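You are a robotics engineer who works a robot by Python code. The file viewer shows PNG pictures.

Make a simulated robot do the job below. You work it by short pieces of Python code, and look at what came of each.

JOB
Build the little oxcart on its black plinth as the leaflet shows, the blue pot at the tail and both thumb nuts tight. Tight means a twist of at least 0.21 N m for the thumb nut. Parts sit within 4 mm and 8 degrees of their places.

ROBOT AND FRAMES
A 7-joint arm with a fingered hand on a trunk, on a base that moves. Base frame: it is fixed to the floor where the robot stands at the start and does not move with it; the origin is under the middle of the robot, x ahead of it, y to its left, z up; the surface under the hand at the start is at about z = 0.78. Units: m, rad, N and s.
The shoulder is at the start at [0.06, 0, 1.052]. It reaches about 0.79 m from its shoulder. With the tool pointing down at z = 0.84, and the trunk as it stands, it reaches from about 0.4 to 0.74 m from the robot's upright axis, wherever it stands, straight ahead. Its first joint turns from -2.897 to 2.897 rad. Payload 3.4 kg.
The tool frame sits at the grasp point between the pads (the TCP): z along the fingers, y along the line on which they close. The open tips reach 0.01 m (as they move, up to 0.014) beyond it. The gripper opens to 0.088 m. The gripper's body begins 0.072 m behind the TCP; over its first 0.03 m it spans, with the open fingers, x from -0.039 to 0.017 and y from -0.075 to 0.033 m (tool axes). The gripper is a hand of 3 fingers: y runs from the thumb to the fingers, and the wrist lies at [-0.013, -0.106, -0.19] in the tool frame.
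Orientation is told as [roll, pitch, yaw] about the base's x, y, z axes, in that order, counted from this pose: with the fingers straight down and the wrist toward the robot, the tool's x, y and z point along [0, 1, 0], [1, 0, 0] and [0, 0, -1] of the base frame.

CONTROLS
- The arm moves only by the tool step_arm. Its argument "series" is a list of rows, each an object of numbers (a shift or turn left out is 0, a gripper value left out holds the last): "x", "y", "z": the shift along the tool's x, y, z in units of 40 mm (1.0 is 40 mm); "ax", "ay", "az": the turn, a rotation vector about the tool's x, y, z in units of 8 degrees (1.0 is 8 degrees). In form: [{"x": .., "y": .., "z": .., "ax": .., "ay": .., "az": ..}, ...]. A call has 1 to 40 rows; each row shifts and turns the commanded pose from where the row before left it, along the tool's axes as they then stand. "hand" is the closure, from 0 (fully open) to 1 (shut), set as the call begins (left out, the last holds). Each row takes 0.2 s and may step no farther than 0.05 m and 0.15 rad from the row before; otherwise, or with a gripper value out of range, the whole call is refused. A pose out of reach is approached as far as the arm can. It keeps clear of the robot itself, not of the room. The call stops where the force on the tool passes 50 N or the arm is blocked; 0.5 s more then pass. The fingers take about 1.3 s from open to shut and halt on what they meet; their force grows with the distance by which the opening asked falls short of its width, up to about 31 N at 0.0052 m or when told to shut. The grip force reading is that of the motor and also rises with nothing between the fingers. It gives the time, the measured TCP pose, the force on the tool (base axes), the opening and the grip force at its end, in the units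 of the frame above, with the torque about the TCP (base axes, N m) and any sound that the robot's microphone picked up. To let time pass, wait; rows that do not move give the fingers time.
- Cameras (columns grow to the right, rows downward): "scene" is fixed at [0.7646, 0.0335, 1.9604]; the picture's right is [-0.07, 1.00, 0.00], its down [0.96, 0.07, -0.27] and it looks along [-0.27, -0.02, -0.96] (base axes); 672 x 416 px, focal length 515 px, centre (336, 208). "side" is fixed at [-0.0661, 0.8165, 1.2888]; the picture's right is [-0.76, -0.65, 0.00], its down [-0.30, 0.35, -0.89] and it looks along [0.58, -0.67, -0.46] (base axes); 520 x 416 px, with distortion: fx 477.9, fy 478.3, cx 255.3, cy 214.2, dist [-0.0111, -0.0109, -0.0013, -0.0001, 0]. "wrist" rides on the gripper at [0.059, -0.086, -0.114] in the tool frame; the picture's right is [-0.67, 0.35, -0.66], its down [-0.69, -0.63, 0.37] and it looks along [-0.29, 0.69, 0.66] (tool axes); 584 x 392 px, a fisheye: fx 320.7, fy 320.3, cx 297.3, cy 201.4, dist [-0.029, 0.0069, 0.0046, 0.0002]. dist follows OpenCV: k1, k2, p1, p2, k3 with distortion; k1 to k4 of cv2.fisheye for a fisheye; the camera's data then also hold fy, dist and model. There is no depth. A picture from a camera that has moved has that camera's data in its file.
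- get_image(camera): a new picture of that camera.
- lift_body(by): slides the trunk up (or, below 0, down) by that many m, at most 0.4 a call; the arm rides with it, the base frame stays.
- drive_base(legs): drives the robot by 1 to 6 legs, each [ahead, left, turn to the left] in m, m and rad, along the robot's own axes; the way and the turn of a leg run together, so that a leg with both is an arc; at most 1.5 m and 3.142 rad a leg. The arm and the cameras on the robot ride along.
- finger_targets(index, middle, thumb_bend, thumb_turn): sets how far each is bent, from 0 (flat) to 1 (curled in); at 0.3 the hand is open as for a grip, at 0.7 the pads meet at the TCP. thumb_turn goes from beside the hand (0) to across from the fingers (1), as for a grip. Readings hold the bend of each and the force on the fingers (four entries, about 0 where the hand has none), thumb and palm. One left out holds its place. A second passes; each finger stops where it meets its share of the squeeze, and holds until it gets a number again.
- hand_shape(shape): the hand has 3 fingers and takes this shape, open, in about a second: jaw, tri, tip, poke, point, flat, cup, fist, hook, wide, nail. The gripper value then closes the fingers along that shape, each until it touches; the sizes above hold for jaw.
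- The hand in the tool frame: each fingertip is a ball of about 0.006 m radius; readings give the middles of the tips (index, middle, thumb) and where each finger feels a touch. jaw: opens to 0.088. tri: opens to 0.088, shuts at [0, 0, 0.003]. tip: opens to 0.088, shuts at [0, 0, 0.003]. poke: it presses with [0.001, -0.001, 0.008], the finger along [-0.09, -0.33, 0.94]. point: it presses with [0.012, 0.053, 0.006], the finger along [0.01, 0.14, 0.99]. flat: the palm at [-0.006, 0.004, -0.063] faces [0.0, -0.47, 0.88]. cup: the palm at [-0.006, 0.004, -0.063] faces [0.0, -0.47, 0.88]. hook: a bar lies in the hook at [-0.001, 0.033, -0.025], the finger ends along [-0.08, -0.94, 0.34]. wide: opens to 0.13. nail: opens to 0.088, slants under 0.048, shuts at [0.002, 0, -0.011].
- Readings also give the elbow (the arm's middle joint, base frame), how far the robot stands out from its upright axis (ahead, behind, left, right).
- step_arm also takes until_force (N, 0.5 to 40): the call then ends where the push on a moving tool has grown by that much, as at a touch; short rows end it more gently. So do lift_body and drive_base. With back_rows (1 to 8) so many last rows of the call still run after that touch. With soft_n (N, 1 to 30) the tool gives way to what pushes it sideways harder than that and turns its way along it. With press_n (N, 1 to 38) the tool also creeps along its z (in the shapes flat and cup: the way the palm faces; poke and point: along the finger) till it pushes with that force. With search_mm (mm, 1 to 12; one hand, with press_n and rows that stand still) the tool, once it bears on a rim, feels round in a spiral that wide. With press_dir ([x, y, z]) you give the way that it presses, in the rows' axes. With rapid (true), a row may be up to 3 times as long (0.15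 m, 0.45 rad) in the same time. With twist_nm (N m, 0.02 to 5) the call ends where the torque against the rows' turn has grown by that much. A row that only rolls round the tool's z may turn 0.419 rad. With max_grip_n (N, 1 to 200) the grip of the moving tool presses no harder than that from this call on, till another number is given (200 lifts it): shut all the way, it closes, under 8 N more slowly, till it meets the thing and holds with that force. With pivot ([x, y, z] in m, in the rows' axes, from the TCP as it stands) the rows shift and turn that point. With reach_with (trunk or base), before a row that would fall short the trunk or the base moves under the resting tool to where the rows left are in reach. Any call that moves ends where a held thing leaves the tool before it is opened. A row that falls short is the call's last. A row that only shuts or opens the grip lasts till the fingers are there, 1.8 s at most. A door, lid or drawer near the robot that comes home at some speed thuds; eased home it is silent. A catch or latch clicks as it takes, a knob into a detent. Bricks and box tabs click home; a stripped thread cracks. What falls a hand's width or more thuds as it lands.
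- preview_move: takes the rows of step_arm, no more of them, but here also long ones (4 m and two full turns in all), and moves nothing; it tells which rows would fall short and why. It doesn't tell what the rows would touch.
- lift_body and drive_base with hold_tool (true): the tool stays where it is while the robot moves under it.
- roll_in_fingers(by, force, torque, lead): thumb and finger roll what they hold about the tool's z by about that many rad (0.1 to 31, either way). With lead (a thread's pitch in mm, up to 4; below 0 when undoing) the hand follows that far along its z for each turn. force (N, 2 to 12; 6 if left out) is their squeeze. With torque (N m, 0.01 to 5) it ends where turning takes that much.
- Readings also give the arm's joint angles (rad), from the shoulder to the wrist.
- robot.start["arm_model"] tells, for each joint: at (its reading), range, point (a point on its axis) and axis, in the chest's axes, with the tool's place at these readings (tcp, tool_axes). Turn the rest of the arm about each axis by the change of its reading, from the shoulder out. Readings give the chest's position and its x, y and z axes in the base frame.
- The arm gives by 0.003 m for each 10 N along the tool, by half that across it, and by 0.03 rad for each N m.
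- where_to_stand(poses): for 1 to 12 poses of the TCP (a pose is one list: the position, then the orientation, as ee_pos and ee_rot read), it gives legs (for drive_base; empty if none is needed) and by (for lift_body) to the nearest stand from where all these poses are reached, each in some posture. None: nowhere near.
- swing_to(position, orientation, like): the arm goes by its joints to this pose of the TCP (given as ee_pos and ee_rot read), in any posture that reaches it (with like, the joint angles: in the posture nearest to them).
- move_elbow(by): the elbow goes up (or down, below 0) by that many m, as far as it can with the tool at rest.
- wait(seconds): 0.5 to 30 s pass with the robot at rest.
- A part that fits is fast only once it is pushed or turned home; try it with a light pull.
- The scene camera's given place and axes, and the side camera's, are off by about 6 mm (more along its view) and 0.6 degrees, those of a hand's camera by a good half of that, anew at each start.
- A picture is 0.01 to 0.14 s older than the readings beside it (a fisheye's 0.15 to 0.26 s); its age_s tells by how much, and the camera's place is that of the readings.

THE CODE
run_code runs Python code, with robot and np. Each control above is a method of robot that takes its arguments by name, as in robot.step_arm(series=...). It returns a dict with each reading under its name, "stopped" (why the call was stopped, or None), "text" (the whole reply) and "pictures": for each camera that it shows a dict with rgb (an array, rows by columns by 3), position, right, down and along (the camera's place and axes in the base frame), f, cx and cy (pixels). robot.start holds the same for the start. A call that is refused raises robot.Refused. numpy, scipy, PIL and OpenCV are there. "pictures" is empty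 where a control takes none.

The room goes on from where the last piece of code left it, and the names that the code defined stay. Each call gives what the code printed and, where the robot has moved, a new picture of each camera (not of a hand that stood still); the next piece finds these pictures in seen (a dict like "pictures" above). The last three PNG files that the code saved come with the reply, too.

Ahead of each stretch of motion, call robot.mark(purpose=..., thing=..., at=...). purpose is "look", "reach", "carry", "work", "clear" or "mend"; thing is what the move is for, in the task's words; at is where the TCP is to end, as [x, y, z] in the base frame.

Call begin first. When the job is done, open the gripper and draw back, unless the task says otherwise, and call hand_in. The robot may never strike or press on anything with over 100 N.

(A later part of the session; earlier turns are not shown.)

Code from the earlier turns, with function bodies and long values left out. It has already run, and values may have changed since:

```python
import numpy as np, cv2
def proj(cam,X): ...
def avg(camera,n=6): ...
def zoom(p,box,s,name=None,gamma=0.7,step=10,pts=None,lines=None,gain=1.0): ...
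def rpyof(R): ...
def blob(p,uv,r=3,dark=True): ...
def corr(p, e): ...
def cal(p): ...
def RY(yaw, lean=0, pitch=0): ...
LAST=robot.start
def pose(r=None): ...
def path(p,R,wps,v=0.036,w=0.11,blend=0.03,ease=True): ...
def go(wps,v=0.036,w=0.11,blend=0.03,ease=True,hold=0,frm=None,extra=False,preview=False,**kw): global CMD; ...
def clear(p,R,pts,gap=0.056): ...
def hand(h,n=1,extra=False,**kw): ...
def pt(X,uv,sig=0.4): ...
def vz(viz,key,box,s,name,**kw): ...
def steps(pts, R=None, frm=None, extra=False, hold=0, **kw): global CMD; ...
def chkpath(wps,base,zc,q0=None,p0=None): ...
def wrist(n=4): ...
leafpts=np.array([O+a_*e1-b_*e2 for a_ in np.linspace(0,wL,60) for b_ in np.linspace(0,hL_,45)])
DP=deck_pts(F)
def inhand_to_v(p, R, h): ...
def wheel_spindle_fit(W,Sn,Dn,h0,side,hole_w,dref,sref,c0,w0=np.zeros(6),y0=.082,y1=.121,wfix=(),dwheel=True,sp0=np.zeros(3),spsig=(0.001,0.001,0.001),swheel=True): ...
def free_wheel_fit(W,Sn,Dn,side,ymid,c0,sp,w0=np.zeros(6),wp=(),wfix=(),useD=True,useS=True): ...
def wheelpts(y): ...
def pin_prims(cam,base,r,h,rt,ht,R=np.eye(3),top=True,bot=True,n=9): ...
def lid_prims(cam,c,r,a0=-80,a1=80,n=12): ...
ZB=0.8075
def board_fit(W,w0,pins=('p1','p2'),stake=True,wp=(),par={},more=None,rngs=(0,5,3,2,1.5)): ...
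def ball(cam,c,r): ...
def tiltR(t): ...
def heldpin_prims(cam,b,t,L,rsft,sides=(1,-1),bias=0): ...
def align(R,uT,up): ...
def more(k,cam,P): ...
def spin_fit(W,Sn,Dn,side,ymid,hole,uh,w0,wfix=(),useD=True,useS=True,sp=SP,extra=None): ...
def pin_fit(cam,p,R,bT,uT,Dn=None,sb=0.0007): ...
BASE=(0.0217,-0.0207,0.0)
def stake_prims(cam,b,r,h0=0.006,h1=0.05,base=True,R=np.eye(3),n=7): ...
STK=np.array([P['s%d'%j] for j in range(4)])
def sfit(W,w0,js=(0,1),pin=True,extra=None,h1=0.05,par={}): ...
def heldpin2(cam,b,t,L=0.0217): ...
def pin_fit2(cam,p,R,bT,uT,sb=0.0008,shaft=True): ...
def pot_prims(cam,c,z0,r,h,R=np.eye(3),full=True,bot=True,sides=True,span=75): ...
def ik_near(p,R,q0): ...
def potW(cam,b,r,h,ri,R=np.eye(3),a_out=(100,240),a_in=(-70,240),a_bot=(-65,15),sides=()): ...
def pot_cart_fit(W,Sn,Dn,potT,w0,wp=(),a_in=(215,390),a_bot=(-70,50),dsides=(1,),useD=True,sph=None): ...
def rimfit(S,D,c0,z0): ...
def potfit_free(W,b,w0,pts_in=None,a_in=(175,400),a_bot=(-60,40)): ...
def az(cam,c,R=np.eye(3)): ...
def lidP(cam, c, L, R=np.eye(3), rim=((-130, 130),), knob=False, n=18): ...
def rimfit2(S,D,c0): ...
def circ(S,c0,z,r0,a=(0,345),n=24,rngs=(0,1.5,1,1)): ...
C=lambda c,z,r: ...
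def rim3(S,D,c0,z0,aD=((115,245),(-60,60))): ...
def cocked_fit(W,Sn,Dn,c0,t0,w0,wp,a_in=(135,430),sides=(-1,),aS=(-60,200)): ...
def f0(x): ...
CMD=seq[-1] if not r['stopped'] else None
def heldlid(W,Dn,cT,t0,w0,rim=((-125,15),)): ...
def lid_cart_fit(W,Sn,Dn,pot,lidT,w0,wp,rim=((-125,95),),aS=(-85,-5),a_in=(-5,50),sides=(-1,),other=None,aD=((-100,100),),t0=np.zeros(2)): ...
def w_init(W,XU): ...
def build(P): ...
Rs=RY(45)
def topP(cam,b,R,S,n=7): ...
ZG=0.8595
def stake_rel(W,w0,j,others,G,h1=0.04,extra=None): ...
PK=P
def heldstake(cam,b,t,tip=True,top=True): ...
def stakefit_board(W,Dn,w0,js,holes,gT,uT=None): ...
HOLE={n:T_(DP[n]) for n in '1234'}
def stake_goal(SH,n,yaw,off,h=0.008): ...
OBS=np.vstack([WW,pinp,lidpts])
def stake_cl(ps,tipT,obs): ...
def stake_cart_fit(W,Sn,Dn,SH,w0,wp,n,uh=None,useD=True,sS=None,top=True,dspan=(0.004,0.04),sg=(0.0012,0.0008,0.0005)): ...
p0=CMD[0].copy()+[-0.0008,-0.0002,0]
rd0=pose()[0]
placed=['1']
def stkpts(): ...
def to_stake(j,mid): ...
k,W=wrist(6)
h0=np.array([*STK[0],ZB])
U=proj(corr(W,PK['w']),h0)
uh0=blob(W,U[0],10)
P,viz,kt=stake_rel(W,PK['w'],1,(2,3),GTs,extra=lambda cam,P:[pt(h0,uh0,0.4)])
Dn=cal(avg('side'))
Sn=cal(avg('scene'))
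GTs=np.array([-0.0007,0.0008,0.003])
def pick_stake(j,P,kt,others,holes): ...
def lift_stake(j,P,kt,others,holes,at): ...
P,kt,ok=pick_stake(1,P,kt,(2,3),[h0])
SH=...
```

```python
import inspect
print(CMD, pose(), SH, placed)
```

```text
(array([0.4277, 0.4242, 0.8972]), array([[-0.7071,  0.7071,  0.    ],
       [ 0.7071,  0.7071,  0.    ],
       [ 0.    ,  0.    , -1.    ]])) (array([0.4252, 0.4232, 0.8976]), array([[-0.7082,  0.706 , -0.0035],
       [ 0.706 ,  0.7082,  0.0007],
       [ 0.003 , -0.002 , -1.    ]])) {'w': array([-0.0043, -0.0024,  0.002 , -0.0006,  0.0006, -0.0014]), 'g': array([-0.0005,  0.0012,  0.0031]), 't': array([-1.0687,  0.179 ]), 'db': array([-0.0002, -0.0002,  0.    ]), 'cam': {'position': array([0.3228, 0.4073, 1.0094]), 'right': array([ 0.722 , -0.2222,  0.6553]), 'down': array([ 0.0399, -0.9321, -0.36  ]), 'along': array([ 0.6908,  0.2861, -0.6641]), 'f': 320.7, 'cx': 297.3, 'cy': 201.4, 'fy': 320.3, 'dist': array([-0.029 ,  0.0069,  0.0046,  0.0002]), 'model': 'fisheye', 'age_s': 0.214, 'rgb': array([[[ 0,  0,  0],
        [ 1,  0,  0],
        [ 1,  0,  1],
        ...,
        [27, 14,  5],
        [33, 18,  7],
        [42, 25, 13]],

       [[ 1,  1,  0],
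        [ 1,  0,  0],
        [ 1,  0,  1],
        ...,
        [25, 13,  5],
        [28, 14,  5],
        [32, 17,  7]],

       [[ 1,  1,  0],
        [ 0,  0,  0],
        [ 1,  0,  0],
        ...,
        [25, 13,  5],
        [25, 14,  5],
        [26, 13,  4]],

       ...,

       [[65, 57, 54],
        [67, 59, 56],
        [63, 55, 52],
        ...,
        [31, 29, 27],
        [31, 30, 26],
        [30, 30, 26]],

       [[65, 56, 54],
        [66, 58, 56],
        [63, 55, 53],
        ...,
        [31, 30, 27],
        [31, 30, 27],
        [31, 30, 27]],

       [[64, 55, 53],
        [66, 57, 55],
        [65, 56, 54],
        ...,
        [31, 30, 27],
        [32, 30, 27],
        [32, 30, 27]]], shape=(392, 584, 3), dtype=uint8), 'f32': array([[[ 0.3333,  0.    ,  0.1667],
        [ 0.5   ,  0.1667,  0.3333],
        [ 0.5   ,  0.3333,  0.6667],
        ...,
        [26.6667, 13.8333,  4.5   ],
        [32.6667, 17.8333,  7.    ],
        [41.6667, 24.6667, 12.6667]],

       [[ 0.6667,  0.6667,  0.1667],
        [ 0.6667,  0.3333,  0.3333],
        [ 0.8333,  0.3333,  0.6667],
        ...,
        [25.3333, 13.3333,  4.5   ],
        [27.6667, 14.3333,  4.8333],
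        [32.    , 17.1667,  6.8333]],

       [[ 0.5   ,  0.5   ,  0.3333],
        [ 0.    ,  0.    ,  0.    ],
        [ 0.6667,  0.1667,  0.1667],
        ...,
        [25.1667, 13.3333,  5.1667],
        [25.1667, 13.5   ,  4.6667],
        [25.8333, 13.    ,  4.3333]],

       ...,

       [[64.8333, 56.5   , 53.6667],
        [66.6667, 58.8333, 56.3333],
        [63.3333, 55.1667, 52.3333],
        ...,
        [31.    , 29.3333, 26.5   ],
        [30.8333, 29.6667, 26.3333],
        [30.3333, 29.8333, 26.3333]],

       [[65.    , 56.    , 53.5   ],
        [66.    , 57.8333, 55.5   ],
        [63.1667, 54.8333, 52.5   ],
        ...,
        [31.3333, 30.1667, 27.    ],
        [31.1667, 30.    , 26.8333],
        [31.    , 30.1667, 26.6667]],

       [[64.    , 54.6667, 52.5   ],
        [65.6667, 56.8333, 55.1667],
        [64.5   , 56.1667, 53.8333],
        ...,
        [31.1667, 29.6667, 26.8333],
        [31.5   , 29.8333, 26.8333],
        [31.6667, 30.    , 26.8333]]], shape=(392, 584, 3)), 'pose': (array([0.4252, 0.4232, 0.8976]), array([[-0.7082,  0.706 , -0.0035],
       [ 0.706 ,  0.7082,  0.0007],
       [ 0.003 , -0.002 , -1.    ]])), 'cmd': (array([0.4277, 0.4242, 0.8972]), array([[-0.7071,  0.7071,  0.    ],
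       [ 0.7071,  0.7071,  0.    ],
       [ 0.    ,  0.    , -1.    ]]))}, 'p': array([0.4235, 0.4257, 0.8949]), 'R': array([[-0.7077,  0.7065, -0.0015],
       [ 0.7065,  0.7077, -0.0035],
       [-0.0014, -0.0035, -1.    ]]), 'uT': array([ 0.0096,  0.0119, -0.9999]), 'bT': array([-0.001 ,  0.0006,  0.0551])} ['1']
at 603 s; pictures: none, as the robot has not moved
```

```python
hv,Rn,tipT=stake_goal(SH,'3',10,np.array([-0.0005,0.002,0.0005]))
print(hv,np.degrees(rpyof(Rn)))
p,R=CMD
wps=[(np.array([0.429,0.418,0.975]),Rs),(np.array([0.445,0.33,1.03]),RY(40)),(np.array([0.48,0.15,1.055]),RY(28)),(np.array([0.52,0.0,1.055]),RY(14)),(hv+[0,0,0.06],Rn),(hv,Rn)]
ps=path(p,R,wps,0.033,0.11,0.03,True)
rest=np.array([[*s,z] for s in STK[2:] for z in np.arange(0.81,0.885,0.01)])
obs=np.vstack([OBS,stkpts(),rest,leafpts])
print(len(ps));print([clear(a,b,obs,0.014)[0] for a,b in ps]);print(stake_cl(ps,tipT,obs))
q=chkpath(wps,BASE,1.048,np.array(LAST['joint angles']))
Sn=cal(avg('scene'));Dn=cal(avg('side'))
zoom(Sn,(200,60,600,330),3,'a.png');zoom(Dn,(0,0,520,416),2,'b.png')
```

```text
[ 0.5276 -0.0455  0.9776] [ 0.5496 -0.6804  9.9967]
21
[np.float64(48.6), np.float64(66.2), np.float64(94.6), np.float64(125.9), np.float64(155.9), np.float64(185.4), np.float64(186.7), np.float64(176.0), np.float64(152.1), np.float64(131.2), np.float64(114.9), np.float64(104.4), np.float64(100.3), np.float64(96.5), np.float64(80.2), np.float64(73.2), np.float64(71.4), np.float64(71.8), np.float64(62.8), np.float64(45.4), np.float64(37.4)]
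[53, 55, 65, 93, 125, 157, 171, 162, 136, 108, 82, 60, 48, 51, 37, 18, 20, 31, 37, 32, 28]
[0.429 0.418 0.975] [-0.96  0.5  -0.07  1.49 -0.08  0.51  0.18] 0.0 0.0 elbow [0.17 0.1  1.26]
[0.445 0.33  1.03 ] [-0.76  0.24 -0.01  1.68 -0.06  0.58  0.1 ] 0.0 0.0 elbow [0.15 0.04 1.29]
[0.48  0.15  1.055] [-0.36 -0.04 -0.02  1.93  0.15  0.62 -0.24] 0.0 0.0 elbow [ 0.1  -0.01  1.31]
[0.52  0.    1.055] [ 0.03 -0.01 -0.02  1.89  0.29  0.65 -0.47] 0.0 0.0 elbow [ 0.11 -0.02  1.31]
[ 0.528 -0.045  1.038] [ 0.16  0.04 -0.    1.9   0.38  0.61 -0.59] 0.0 0.0 elbow [ 0.13 -0.03  1.31]
[ 0.528 -0.045  0.978] [ 0.17  0.12  0.    2.01  0.53  0.43 -0.75] 0.0 0.0 elbow [ 0.15 -0.03  1.3 ]
at 603 s; pictures: a.png, b.png
```

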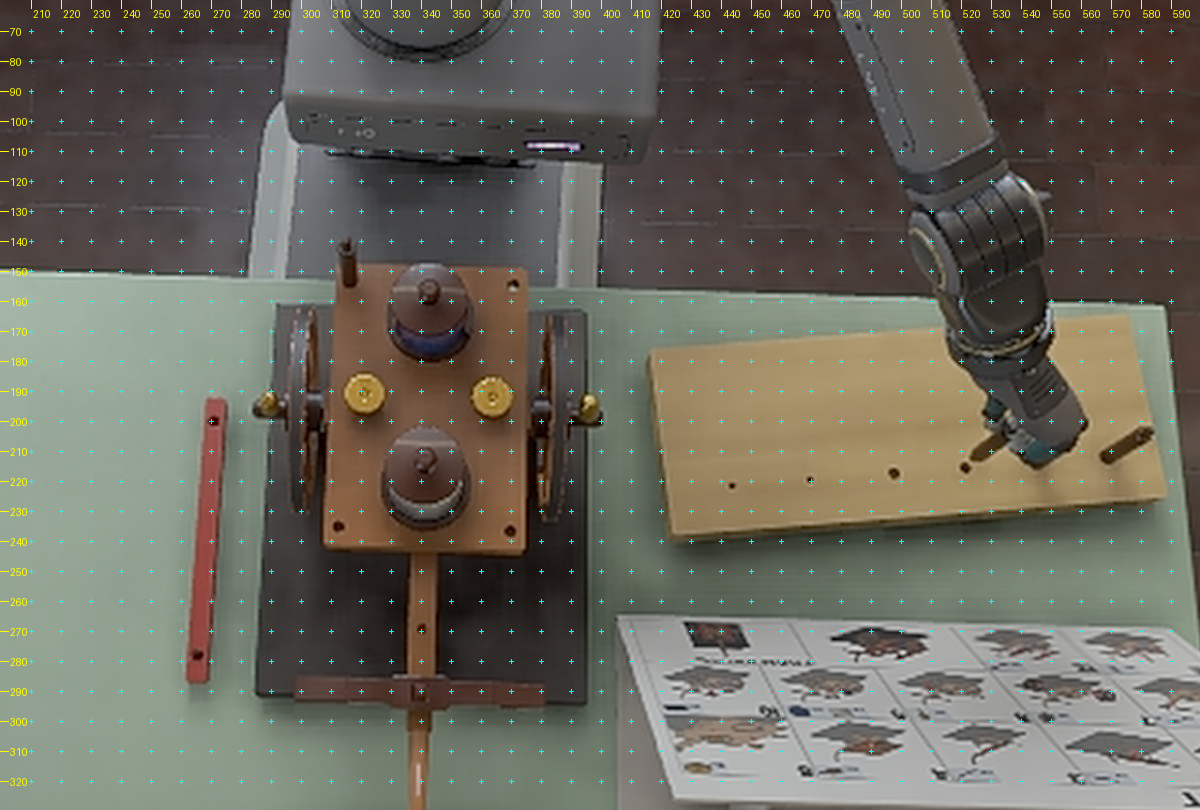

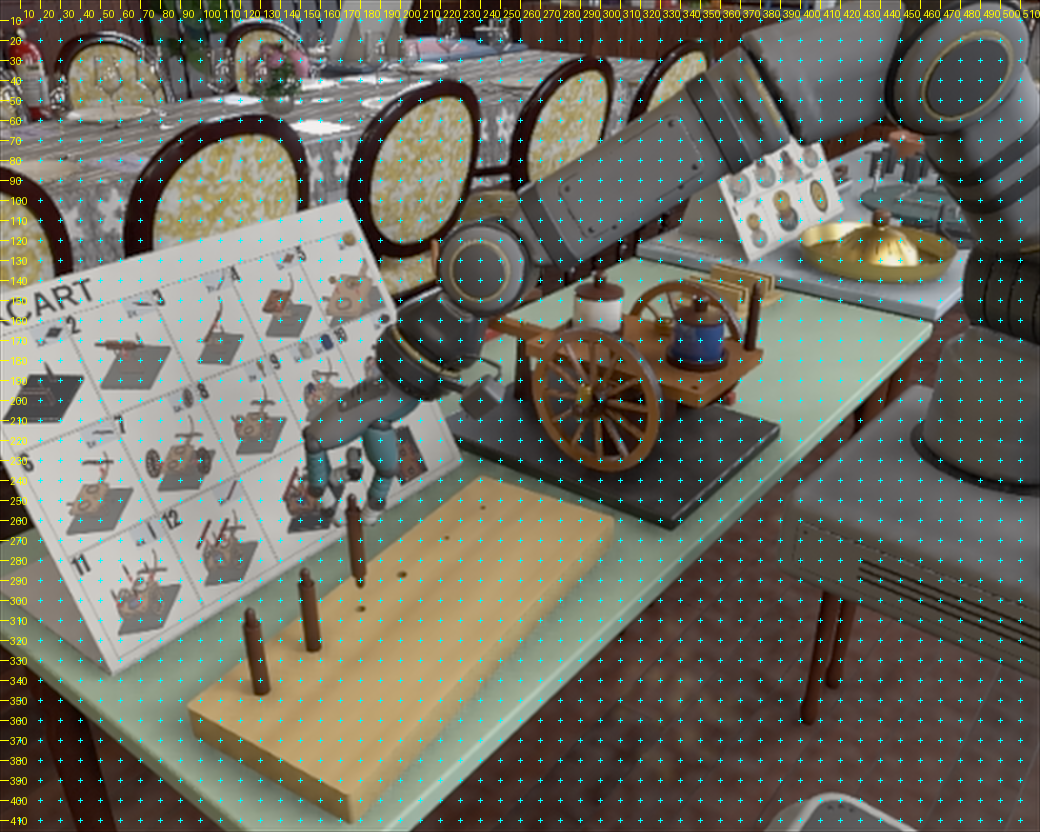

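```python
wps=[(np.array([0.429,0.418,0.975]),Rs),(np.array([0.445,0.33,1.025]),RY(40)),(np.array([0.50,0.15,1.055]),RY(28)),(np.array([0.535,0.0,1.055]),RY(14)),(hv+[0,0,0.05],Rn),(hv,Rn)]
ps=path(p,R,wps,0.033,0.11,0.03,True)
print([clear(a,b,obs,0.014)[0] for a,b in ps]);print(stake_cl(ps,tipT,obs))
robot.mark(purpose='carry',thing='stake',at=[float(v) for v in hv-[0,0,0.019]])
go(wps,v=0.033,hold=2)
k,W=wrist(6);print(k,LAST['fingertips'],LAST.get('touch'));Sn=cal(avg('scene'));Dn=cal(avg('side'))
c=corr(W,SH['w'])
zoom(W,(0,0,584,392),2,'a.png',pts=proj(c,np.array([HOLE[n] for n in '1234'])))
```

```text
[np.float64(48.6), np.float64(66.1), np.float64(94.2), np.float64(125.2), np.float64(154.7), np.float64(183.1), np.float64(182.5), np.float64(174.7), np.float64(152.1), np.float64(132.7), np.float64(118.1), np.float64(109.4), np.float64(105.9), np.float64(99.0), np.float64(82.8), np.float64(74.9), np.float64(72.6), np.float64(69.3), np.float64(61.0), np.float64(45.3), np.float64(37.4)]
[53, 55, 65, 93, 125, 157, 167, 162, 137, 111, 87, 69, 58, 60, 43, 30, 29, 30, 35, 32, 28]
t 607.6 stop None pos [0.5273, -0.0466, 0.9773] rpy [ 0.57 -0.69 10.26] F [-0.5, -0.1, 0.5] T [0.03, 0.0, 0.01] gap 0.0099 grip 7.5 q [-0.78  0.23 -1.03  2.01  0.9   0.55 -1.04]
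  rows 23 err mm [-0.3 -1.1 -0.3] deg [ 0.02 -0.    0.26]
W126 [[-0.0001, 0.0106, 0.003], [-0.0075, -0.0017, -0.0495], [0.0001, -0.0094, 0.0015]] [[0.0003, 0.0066, 0.0027], None, [0.0005, -0.0045, 0.0025]]
at 608 s; pictures: scene, wrist, side, a.png
```

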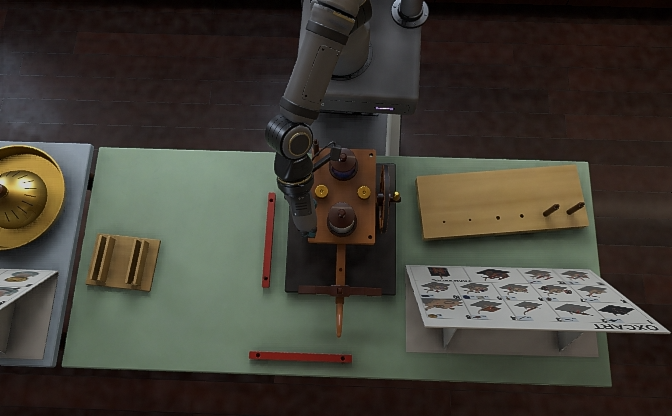

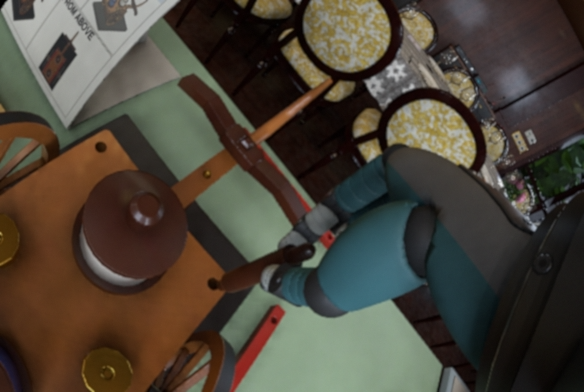

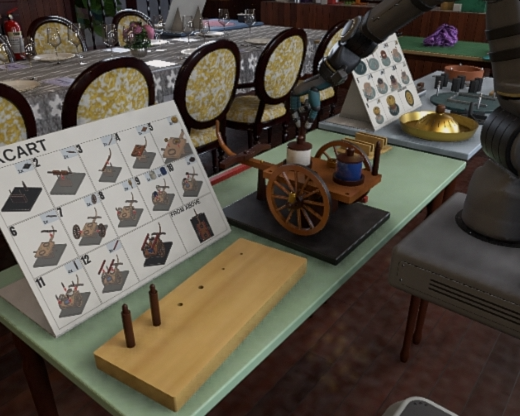

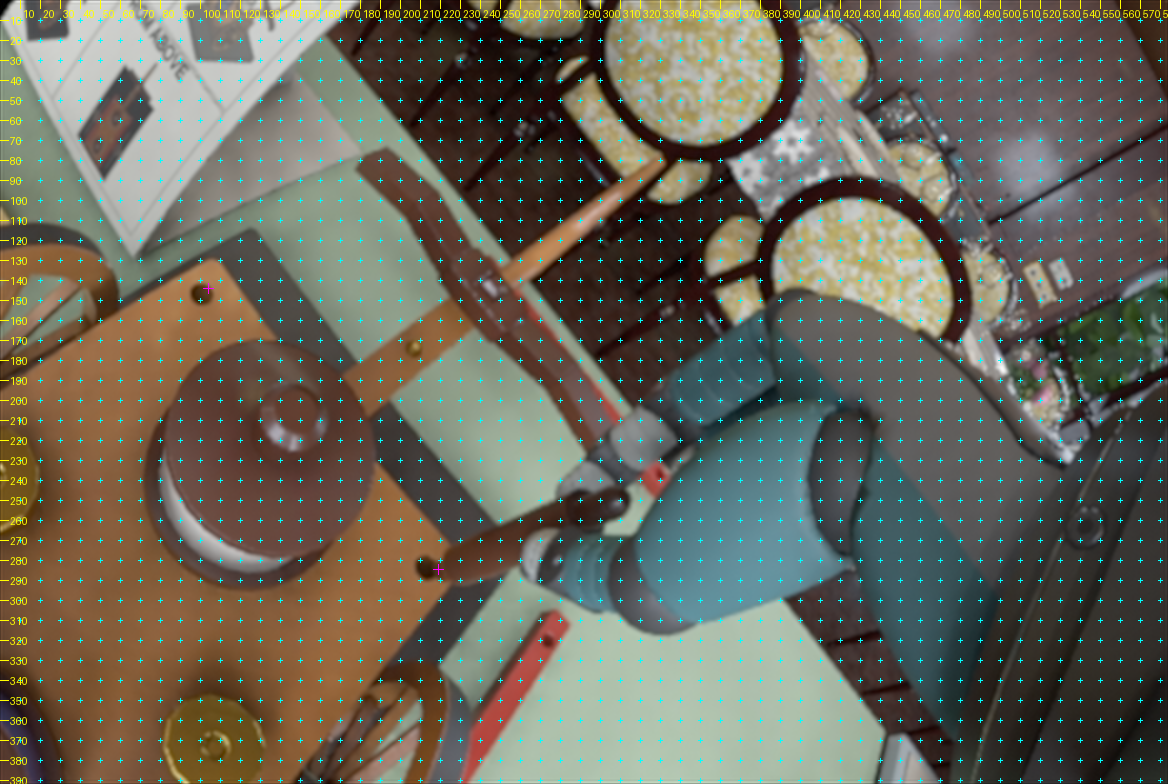

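```python
u4=blob(W,(101,146.5),8);u3=np.array([213.5,283.5]);print(u4)
w0=w_init(W,[(HOLE['4'],u4),(HOLE['3'],u3)])
P,viz=stake_cart_fit(W,Sn,Dn,SH,w0,[(DP['4'],u4,0.5)],'3',uh=(-120,120),useD=False,top=True)
vz(viz,'W',(185,230,325,320),8,'a.png');vz(viz,'W',(0,90,330,392),3,'b.png')
u,v=proj(Dn,P['p'])[0].astype(int);zoom(Dn,(u-30,v-15,u+30,v+50),14,'c.png',gamma=0.6,pts=proj(Dn,np.array([P['b'],P['tip'],P['h'],P['p']])))
```

```text
(np.float64(100.08), np.float64(146.97))
W [-0.21, -0.26, 0.02, 0.07, 0.91, -0.14, -0.21, -0.54, [0.9, -1.0], -0.39, 0.55, -0.28, -0.06, 0.02, 0.0, 0.34, -0.64]
S [-0.01, 0.04, -0.1, 0.08, -0.34, 0.25, -0.64, -0.52, -1.0]
D [-0.12, -0.35, -0.36, 0.54, -0.38, 0.04, -0.06, 0.0]
  c [-0.0067  0.008  -0.1721] +- [0.0002 0.0002 0.0809]
  g [-0.0006  0.0009  0.0028] +- [0.0002 0.0004 0.0004]
  t [-0.6607  1.6343] +- [0.2148 0.3401]
  db [0. 0. 0.] +- [0.0004 0.0004 0.0004]
  dh [-0.      0.0002] +- [0.0003 0.0002]
  w [ 0.0009 -0.0035 -0.0006 -0.0033 -0.0026  0.0001] +- [0.0004 0.0004 0.0003 0.0015 0.0014 0.0017]
tcp [ 0.5266 -0.0447  0.98  ] [ 0.64 -0.3  10.22] vs cmd [-1.1  0.7  2.4] vs read [-0.7  1.9  2.7]
tip [ 0.5258 -0.0459  0.9142] hole [ 0.5285 -0.0432  0.904 ] to go [  2.7492   2.6297 -10.1877] tilt [-0.6607  1.6343]
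at 608 s; pictures: a.png, b.png, c.png
```

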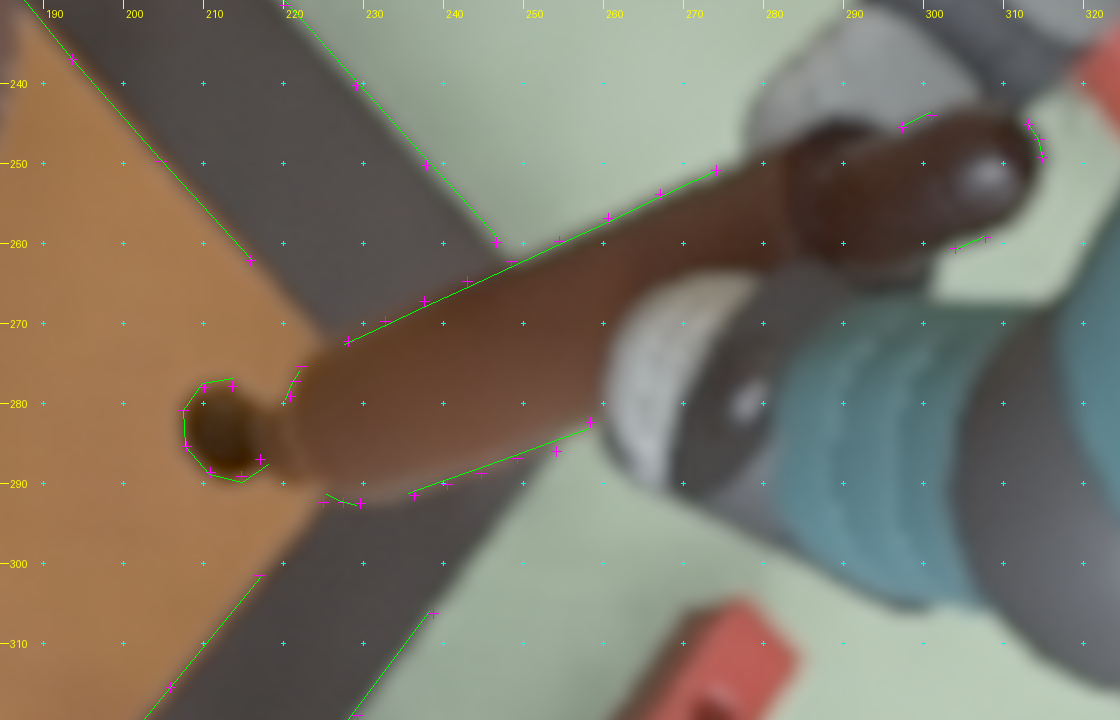

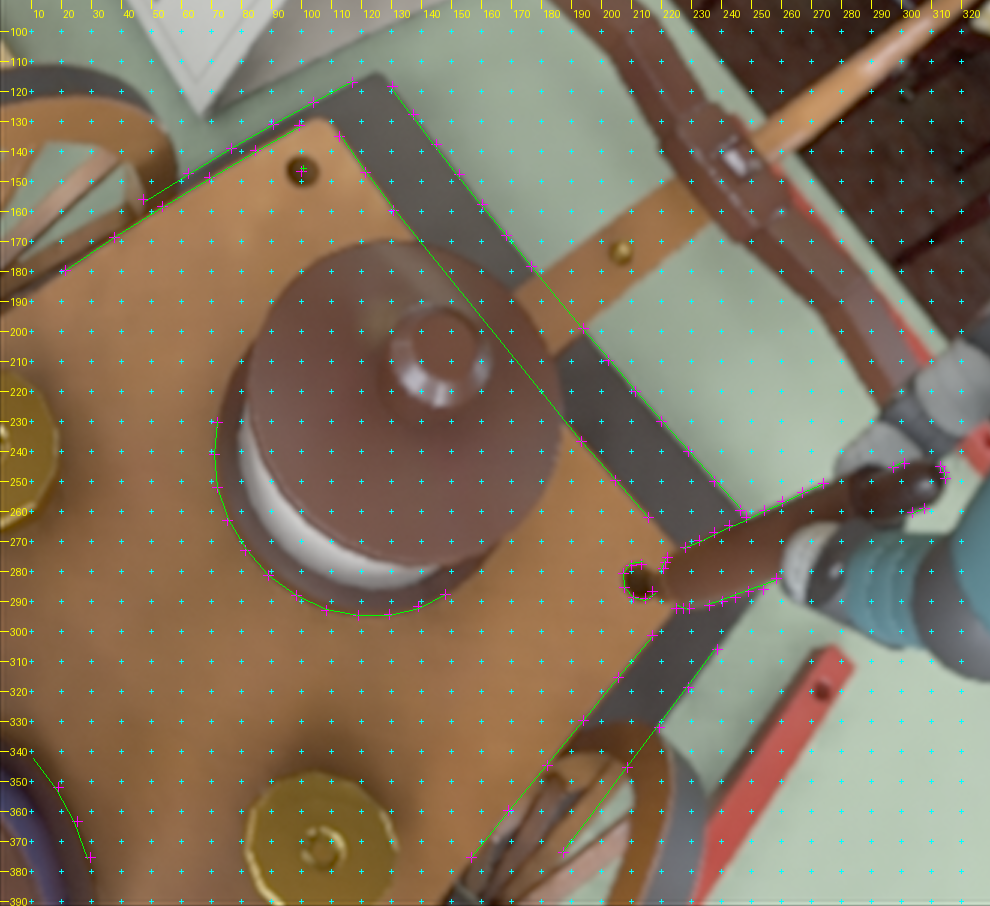

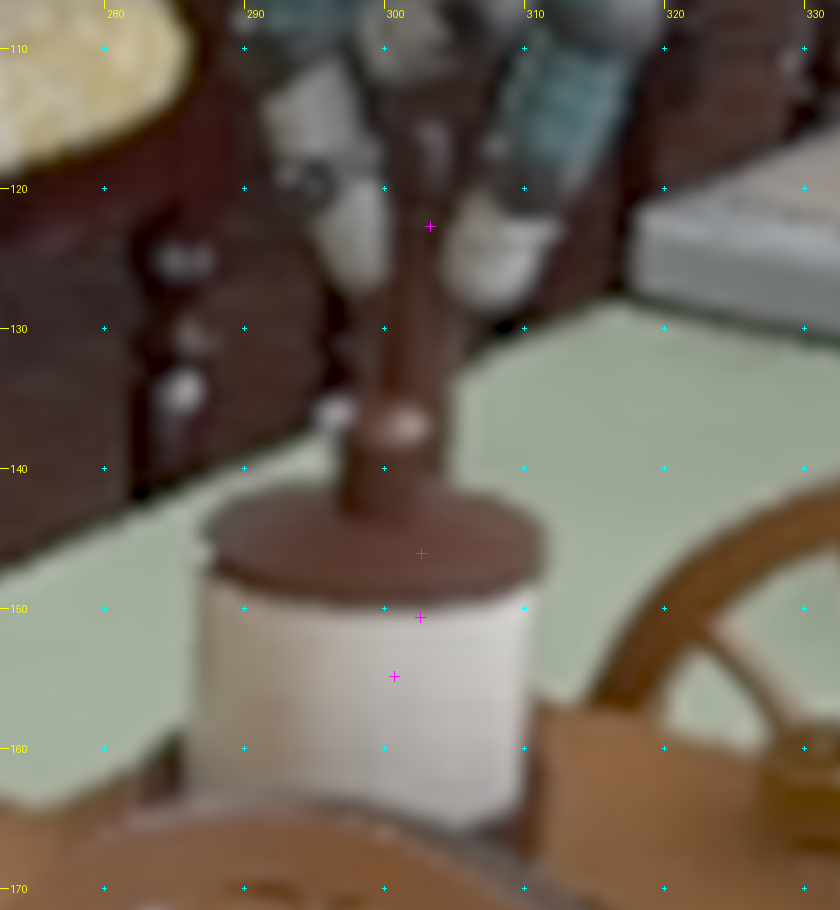

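```python
p0=CMD[0].copy();d=np.array([0.0025,0.0026,-0.0075])
steps([p0+d*[0.7,0.7,0.4],p0+d],hold=2,until_force=3.0)
k,W=wrist(6);print(k);Sn=cal(avg('scene'));Dn=cal(avg('side'))
u4=blob(W,proj(corr(W,P['w']),HOLE['4'])[0],8);print(u4)
P2,viz=stake_cart_fit(W,Sn,Dn,SH,P['w'],[(DP['4'],u4,0.5)],'3',uh=(-80,80),useD=False,top=True)
vz(viz,'W',(185,230,325,320),8,'a.png');zoom(W,(195,260,255,305),18,'b.png',gamma=0.7)
```

```text
t 608.6 stop None pos [0.5297, -0.0441, 0.97] rpy [ 0.57 -0.69 10.26] F [0.4, 0.6, 0.0] T [0.01, -0.01, -0.01] gap 0.0099 grip 7.8 q [-0.75  0.26 -1.    2.01  0.95  0.54 -1.07]
  err mm [-0.4 -1.2 -0.1] ff [6.3, 0.0, 0.0, 0.1, 6.3, 0.0] meanF [-0.19, 0.15, 0.06]
W127
(np.float64(101.32), np.float64(143.78))
W [-0.29, -0.16, 0.14, -0.07, 0.97, 0.01, -0.1, -0.59, [0.9, -0.9], -0.33, 1.0, 0.32, -0.51, 0.11, -0.14, 0.22, -0.08]
S [-0.01, 0.05, -0.1, 0.06, -0.32, 0.24, -0.67, -0.53, -0.93]
D [-0.13, -0.35, -0.35, 0.58, -0.43, 0.05, -0.04, -0.0]
  c [-0.0066  0.008  -0.1887] +- [0.0002 0.0002 0.0808]
  g [-0.0007  0.0011  0.0028] +- [0.0002 0.0004 0.0004]
  t [-0.7214  1.0538] +- [0.2171 0.3356]
  db [-0.  0.  0.] +- [0.0004 0.0004 0.0004]
  dh [0.0002 0.0002] +- [0.0002 0.0002]
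  w [-0.0004 -0.0018 -0.0001 -0.0035 -0.0025 -0.001 ] +- [0.0003 0.0004 0.0003 0.0015 0.0014 0.0017]
tcp [ 0.5295 -0.042   0.9698] [ 0.62 -0.24 10.21] vs cmd [-0.6  0.9 -0.2] vs read [-0.2  2.1 -0.2]
tip [ 0.5295 -0.0432  0.9041] hole [ 0.5287 -0.0433  0.904 ] to go [-0.821  -0.0684 -0.0679] tilt [-0.7214  1.0538]
at 609 s; pictures: scene, wrist, side, a.png, b.png
```

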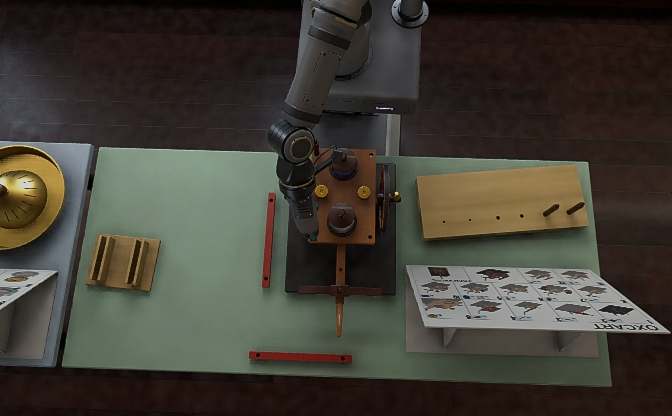

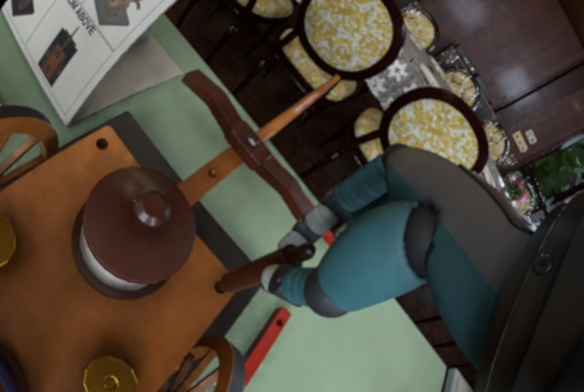

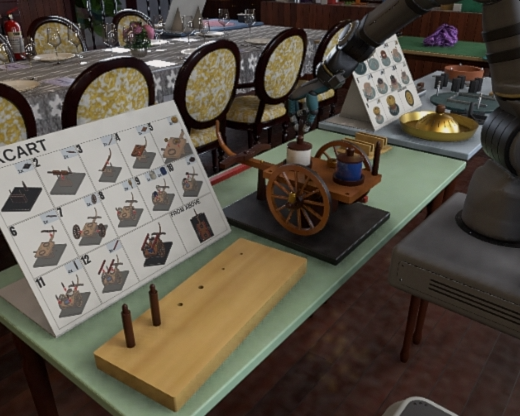

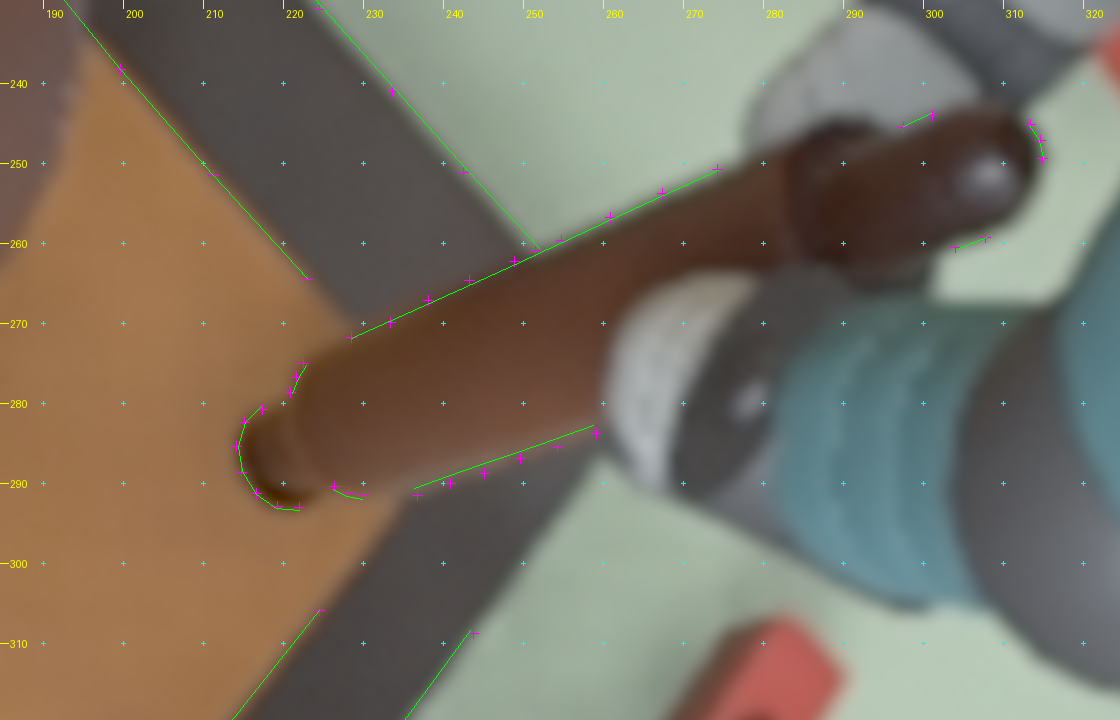

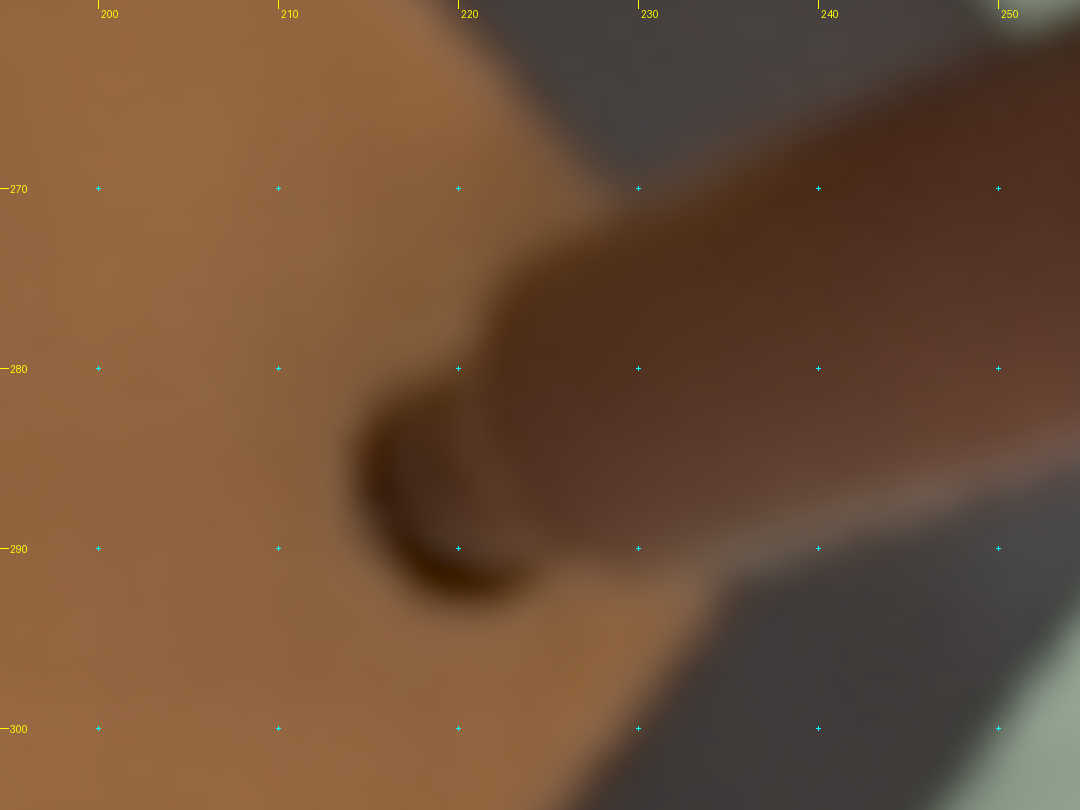

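```python
p0=CMD[0].copy();z0=pose()[0][2]
steps([p0+[-0.0006,-0.0001,-z] for z in (0.001,0.0025,0.004,0.006,0.008,0.0095,0.011,0.012,0.013)],hold=2,until_force=2.8)
print('travel',(z0-pose()[0][2])*1000,LAST.get('touch'))
k,W=wrist(6);print(k);Sn=cal(avg('scene'));Dn=cal(avg('side'))
u4=blob(W,proj(corr(W,P2['w']),HOLE['4'])[0],8);print(u4)
P3,viz=stake_cart_fit(W,Sn,Dn,SH,P2['w'],[(DP['4'],u4,0.5)],'3',uh=None,useD=False,top=True)
vz(viz,'W',(185,230,325,320),8,'a.png')
```

```text
t 611.1 stop None pos [0.5283, -0.0439, 0.9575] rpy [ 0.57 -0.69 10.26] F [0.0, -0.4, 2.7] T [0.0, 0.0, -0.03] gap 0.0099 grip 8.3 q [-0.71  0.28 -0.96  2.03  1.02  0.52 -1.14]
  err mm [-1.2 -0.9  0.4] ff [6.7, 0.0, 0.0, 0.1, 7.0, 0.0] meanF [-0.34, -0.02, 2.16]
travel 12.499999999999956 [[0.0001, 0.0071, 0.0033], None, [0.0006, -0.0049, 0.0015]]
W128
(np.float64(105.33), np.float64(133.8))
W [-0.15, -0.21, 0.12, 0.03, 0.93, 0.18, -0.1, -0.66, [1.1, -0.7], -0.12, 0.13, -0.0, 0.07, 0.09, -0.16, 0.05]
S [-0.01, 0.11, -0.13, 0.1, -0.35, 0.23, -0.67, -0.54, -0.93]
D [-0.22, -0.42, -0.37, 0.64, -0.44, 0.16, -0.08, 0.01]
  c [-0.0067  0.008  -0.1941] +- [0.0002 0.0002 0.0812]
  g [-0.0009  0.0013  0.0028] +- [0.0002 0.0004 0.0004]
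  t [-0.9561  1.9321] +- [0.2141 0.3318]
  db [-0.  0.  0.] +- [0.0004 0.0004 0.0004]
  dh [0. 0.] +- [0.0005 0.0005]
  w [-0.0009 -0.0031  0.0006 -0.0029 -0.0043  0.0005] +- [0.0003 0.0003 0.0003 0.0016 0.0015 0.0017]
tcp [ 0.5292 -0.0414  0.9579] [ 0.58 -0.26 10.18] vs cmd [-0.3  1.6  0.8] vs read [0.9 2.5 0.4]
tip [ 0.5286 -0.0431  0.8921] hole [ 0.5285 -0.0435  0.904 ] to go [-0.0763 -0.4095 11.9219] tilt [-0.9561  1.9321]
at 611 s; pictures: scene, wrist, side, a.png
```

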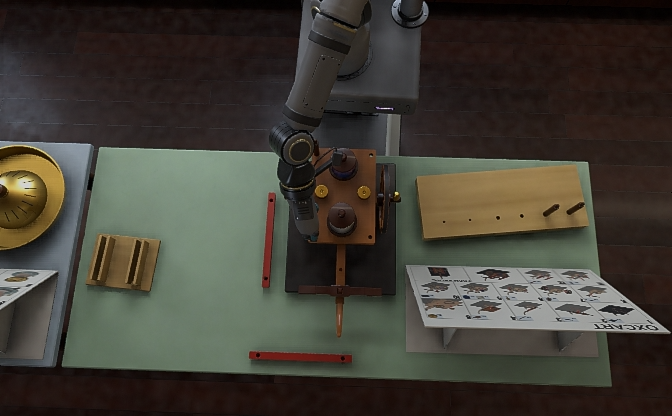

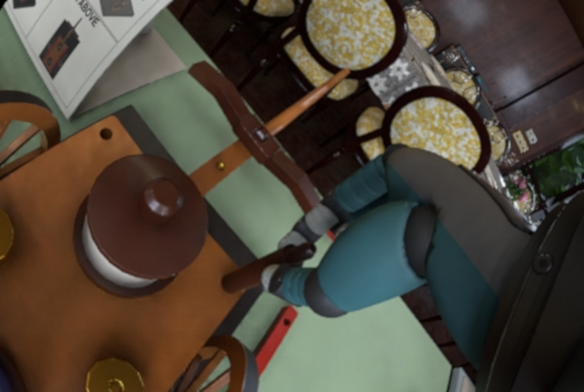

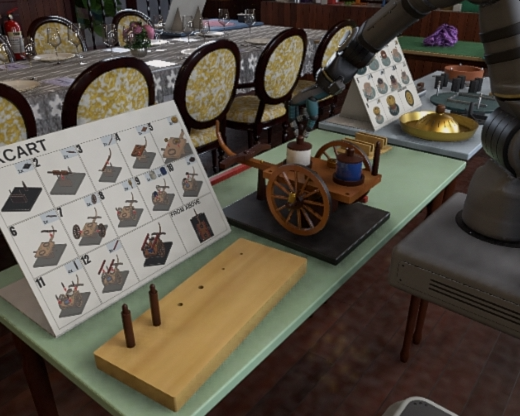

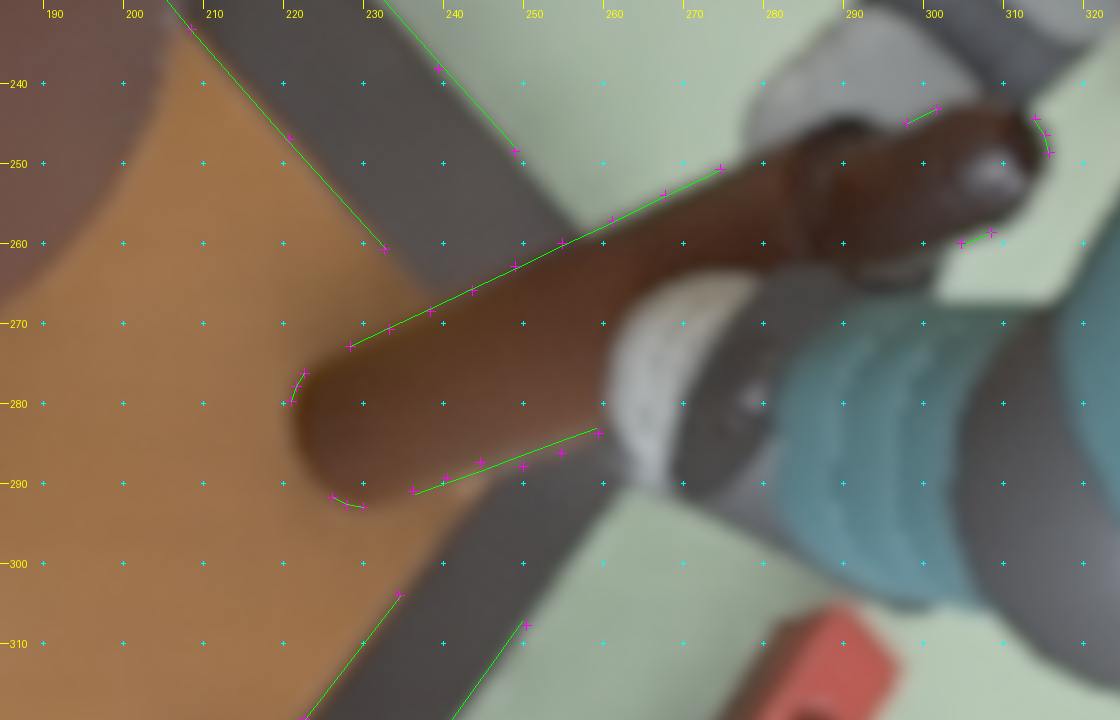

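```python
placed.append('3')
to_stake(2,[(np.array([0.515,0.04,1.015]),RY(16)),(np.array([0.455,0.26,1.0]),RY(36))])
k,W=wrist(6);print(k)
c=corr(W,PK['w'])
zoom(W,(0,0,584,392),2,'a.png',pts=proj(c,np.array([[*STK[i],ZB] for i in range(4)])))
```

```text
t 612.6 stop None pos [0.5295, -0.0442, 0.9574] rpy [ 0.57 -0.69 10.26] F [0.5, 0.3, 0.0] T [0.01, 0.02, 0.0] gap 0.0272 grip 0.0 q [-0.71  0.28 -0.96  2.03  1.02  0.52 -1.14]
[np.float64(11.1), np.float64(19.5), np.float64(29.7), np.float64(30.6), np.float64(42.9), np.float64(61.4), np.float64(56.3), np.float64(65.1), np.float64(85.5), np.float64(112.0), np.float64(141.0), np.float64(162.8), np.float64(162.6), np.float64(135.6), np.float64(105.1), np.float64(78.2), np.float64(56.8), np.float64(30.1), np.float64(12.4), np.float64(11.6)]
t 617.2 stop None pos [0.4183, 0.4799, 0.8743] rpy [ 0.23 -0.11 44.75] F [-0.3, -0.5, -0.9] T [-0.06, 0.0, 0.0] gap 0.0274 grip 0.1 q [-1.38  0.91 -0.61  1.32  0.68  0.44 -0.19]
  rows 22 err mm [1.5 1.2 0.1] deg [ 0.24  0.08 -0.25]
W129
at 617 s; pictures: scene, wrist, side, a.png
```

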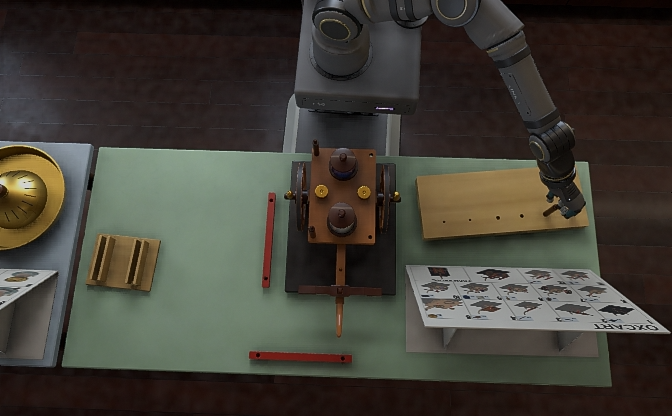

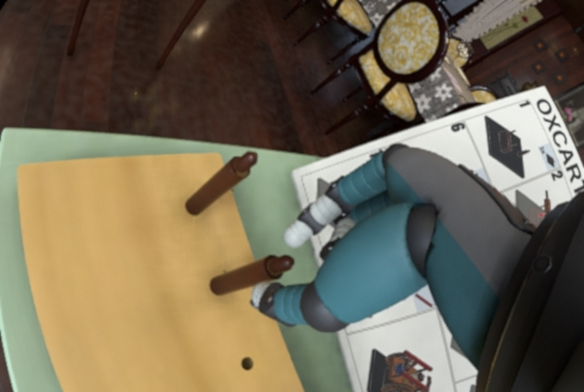

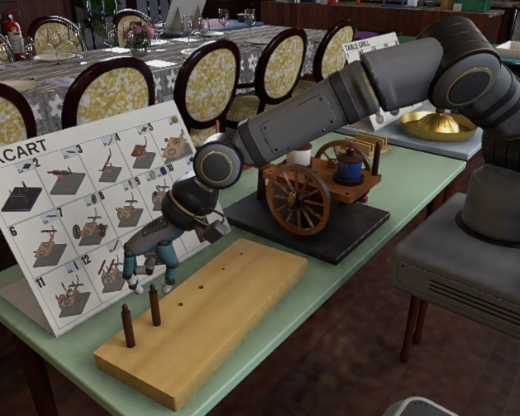

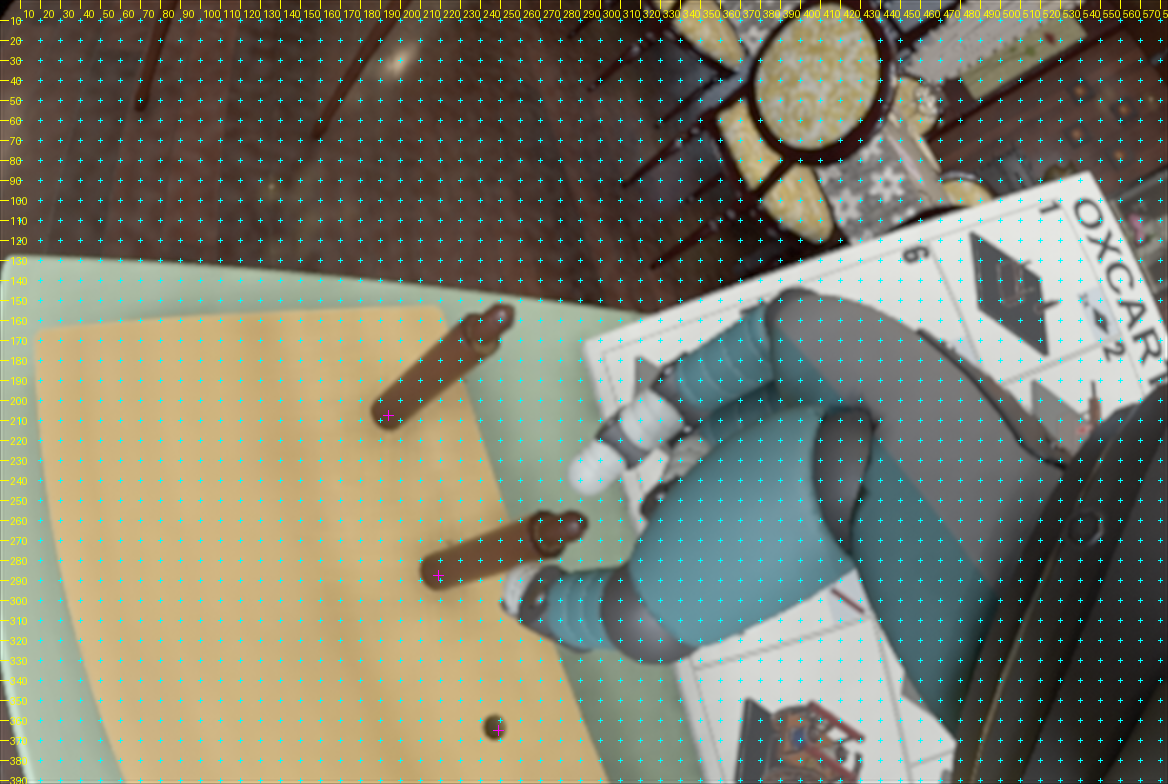

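```python
H1=np.array([*STK[1],ZB]);u1=blob(W,(247,363),10);print(u1,LAST['elbow'])
w0=w_init(W,[(H1,np.array(u1)),(np.array([*STK[3],ZB]),np.array([194.5,205.5]))])
P,viz,kt=stake_rel(W,w0,2,[3],GTs,extra=lambda cam,P:[pt(H1,u1,0.4)])
vz(viz,'W',(170,130,330,392),3,'a.png')
```

```text
(np.float64(246.44), np.float64(363.44)) [0.1432, 0.1946, 1.1848]
W [-0.06, 0.1, -0.1, -0.01, 0.05, -0.07, [0.3, -0.1]]
  w [ 0.0009 -0.0037 -0.0017  0.0012 -0.0005 -0.0024] +- [0.0005 0.0004 0.0005 0.0019 0.0019 0.0017]
  d [ 0.0001 -0.0001] +- [0.0002 0.0002]
  t [0.0921 0.0279] +- [0.3121 0.4904]
tcp [0.417  0.482  0.8765] [ 0.1096 -0.0348 44.8853] vs cmd [0.2 3.3 2.3] vs read [-1.3  2.1  2.2]
stake in tool [-0.001  -0.0007  0.017 ] to go [-0.2521 -1.4808 13.9748]
at 617 s; pictures: a.png
```

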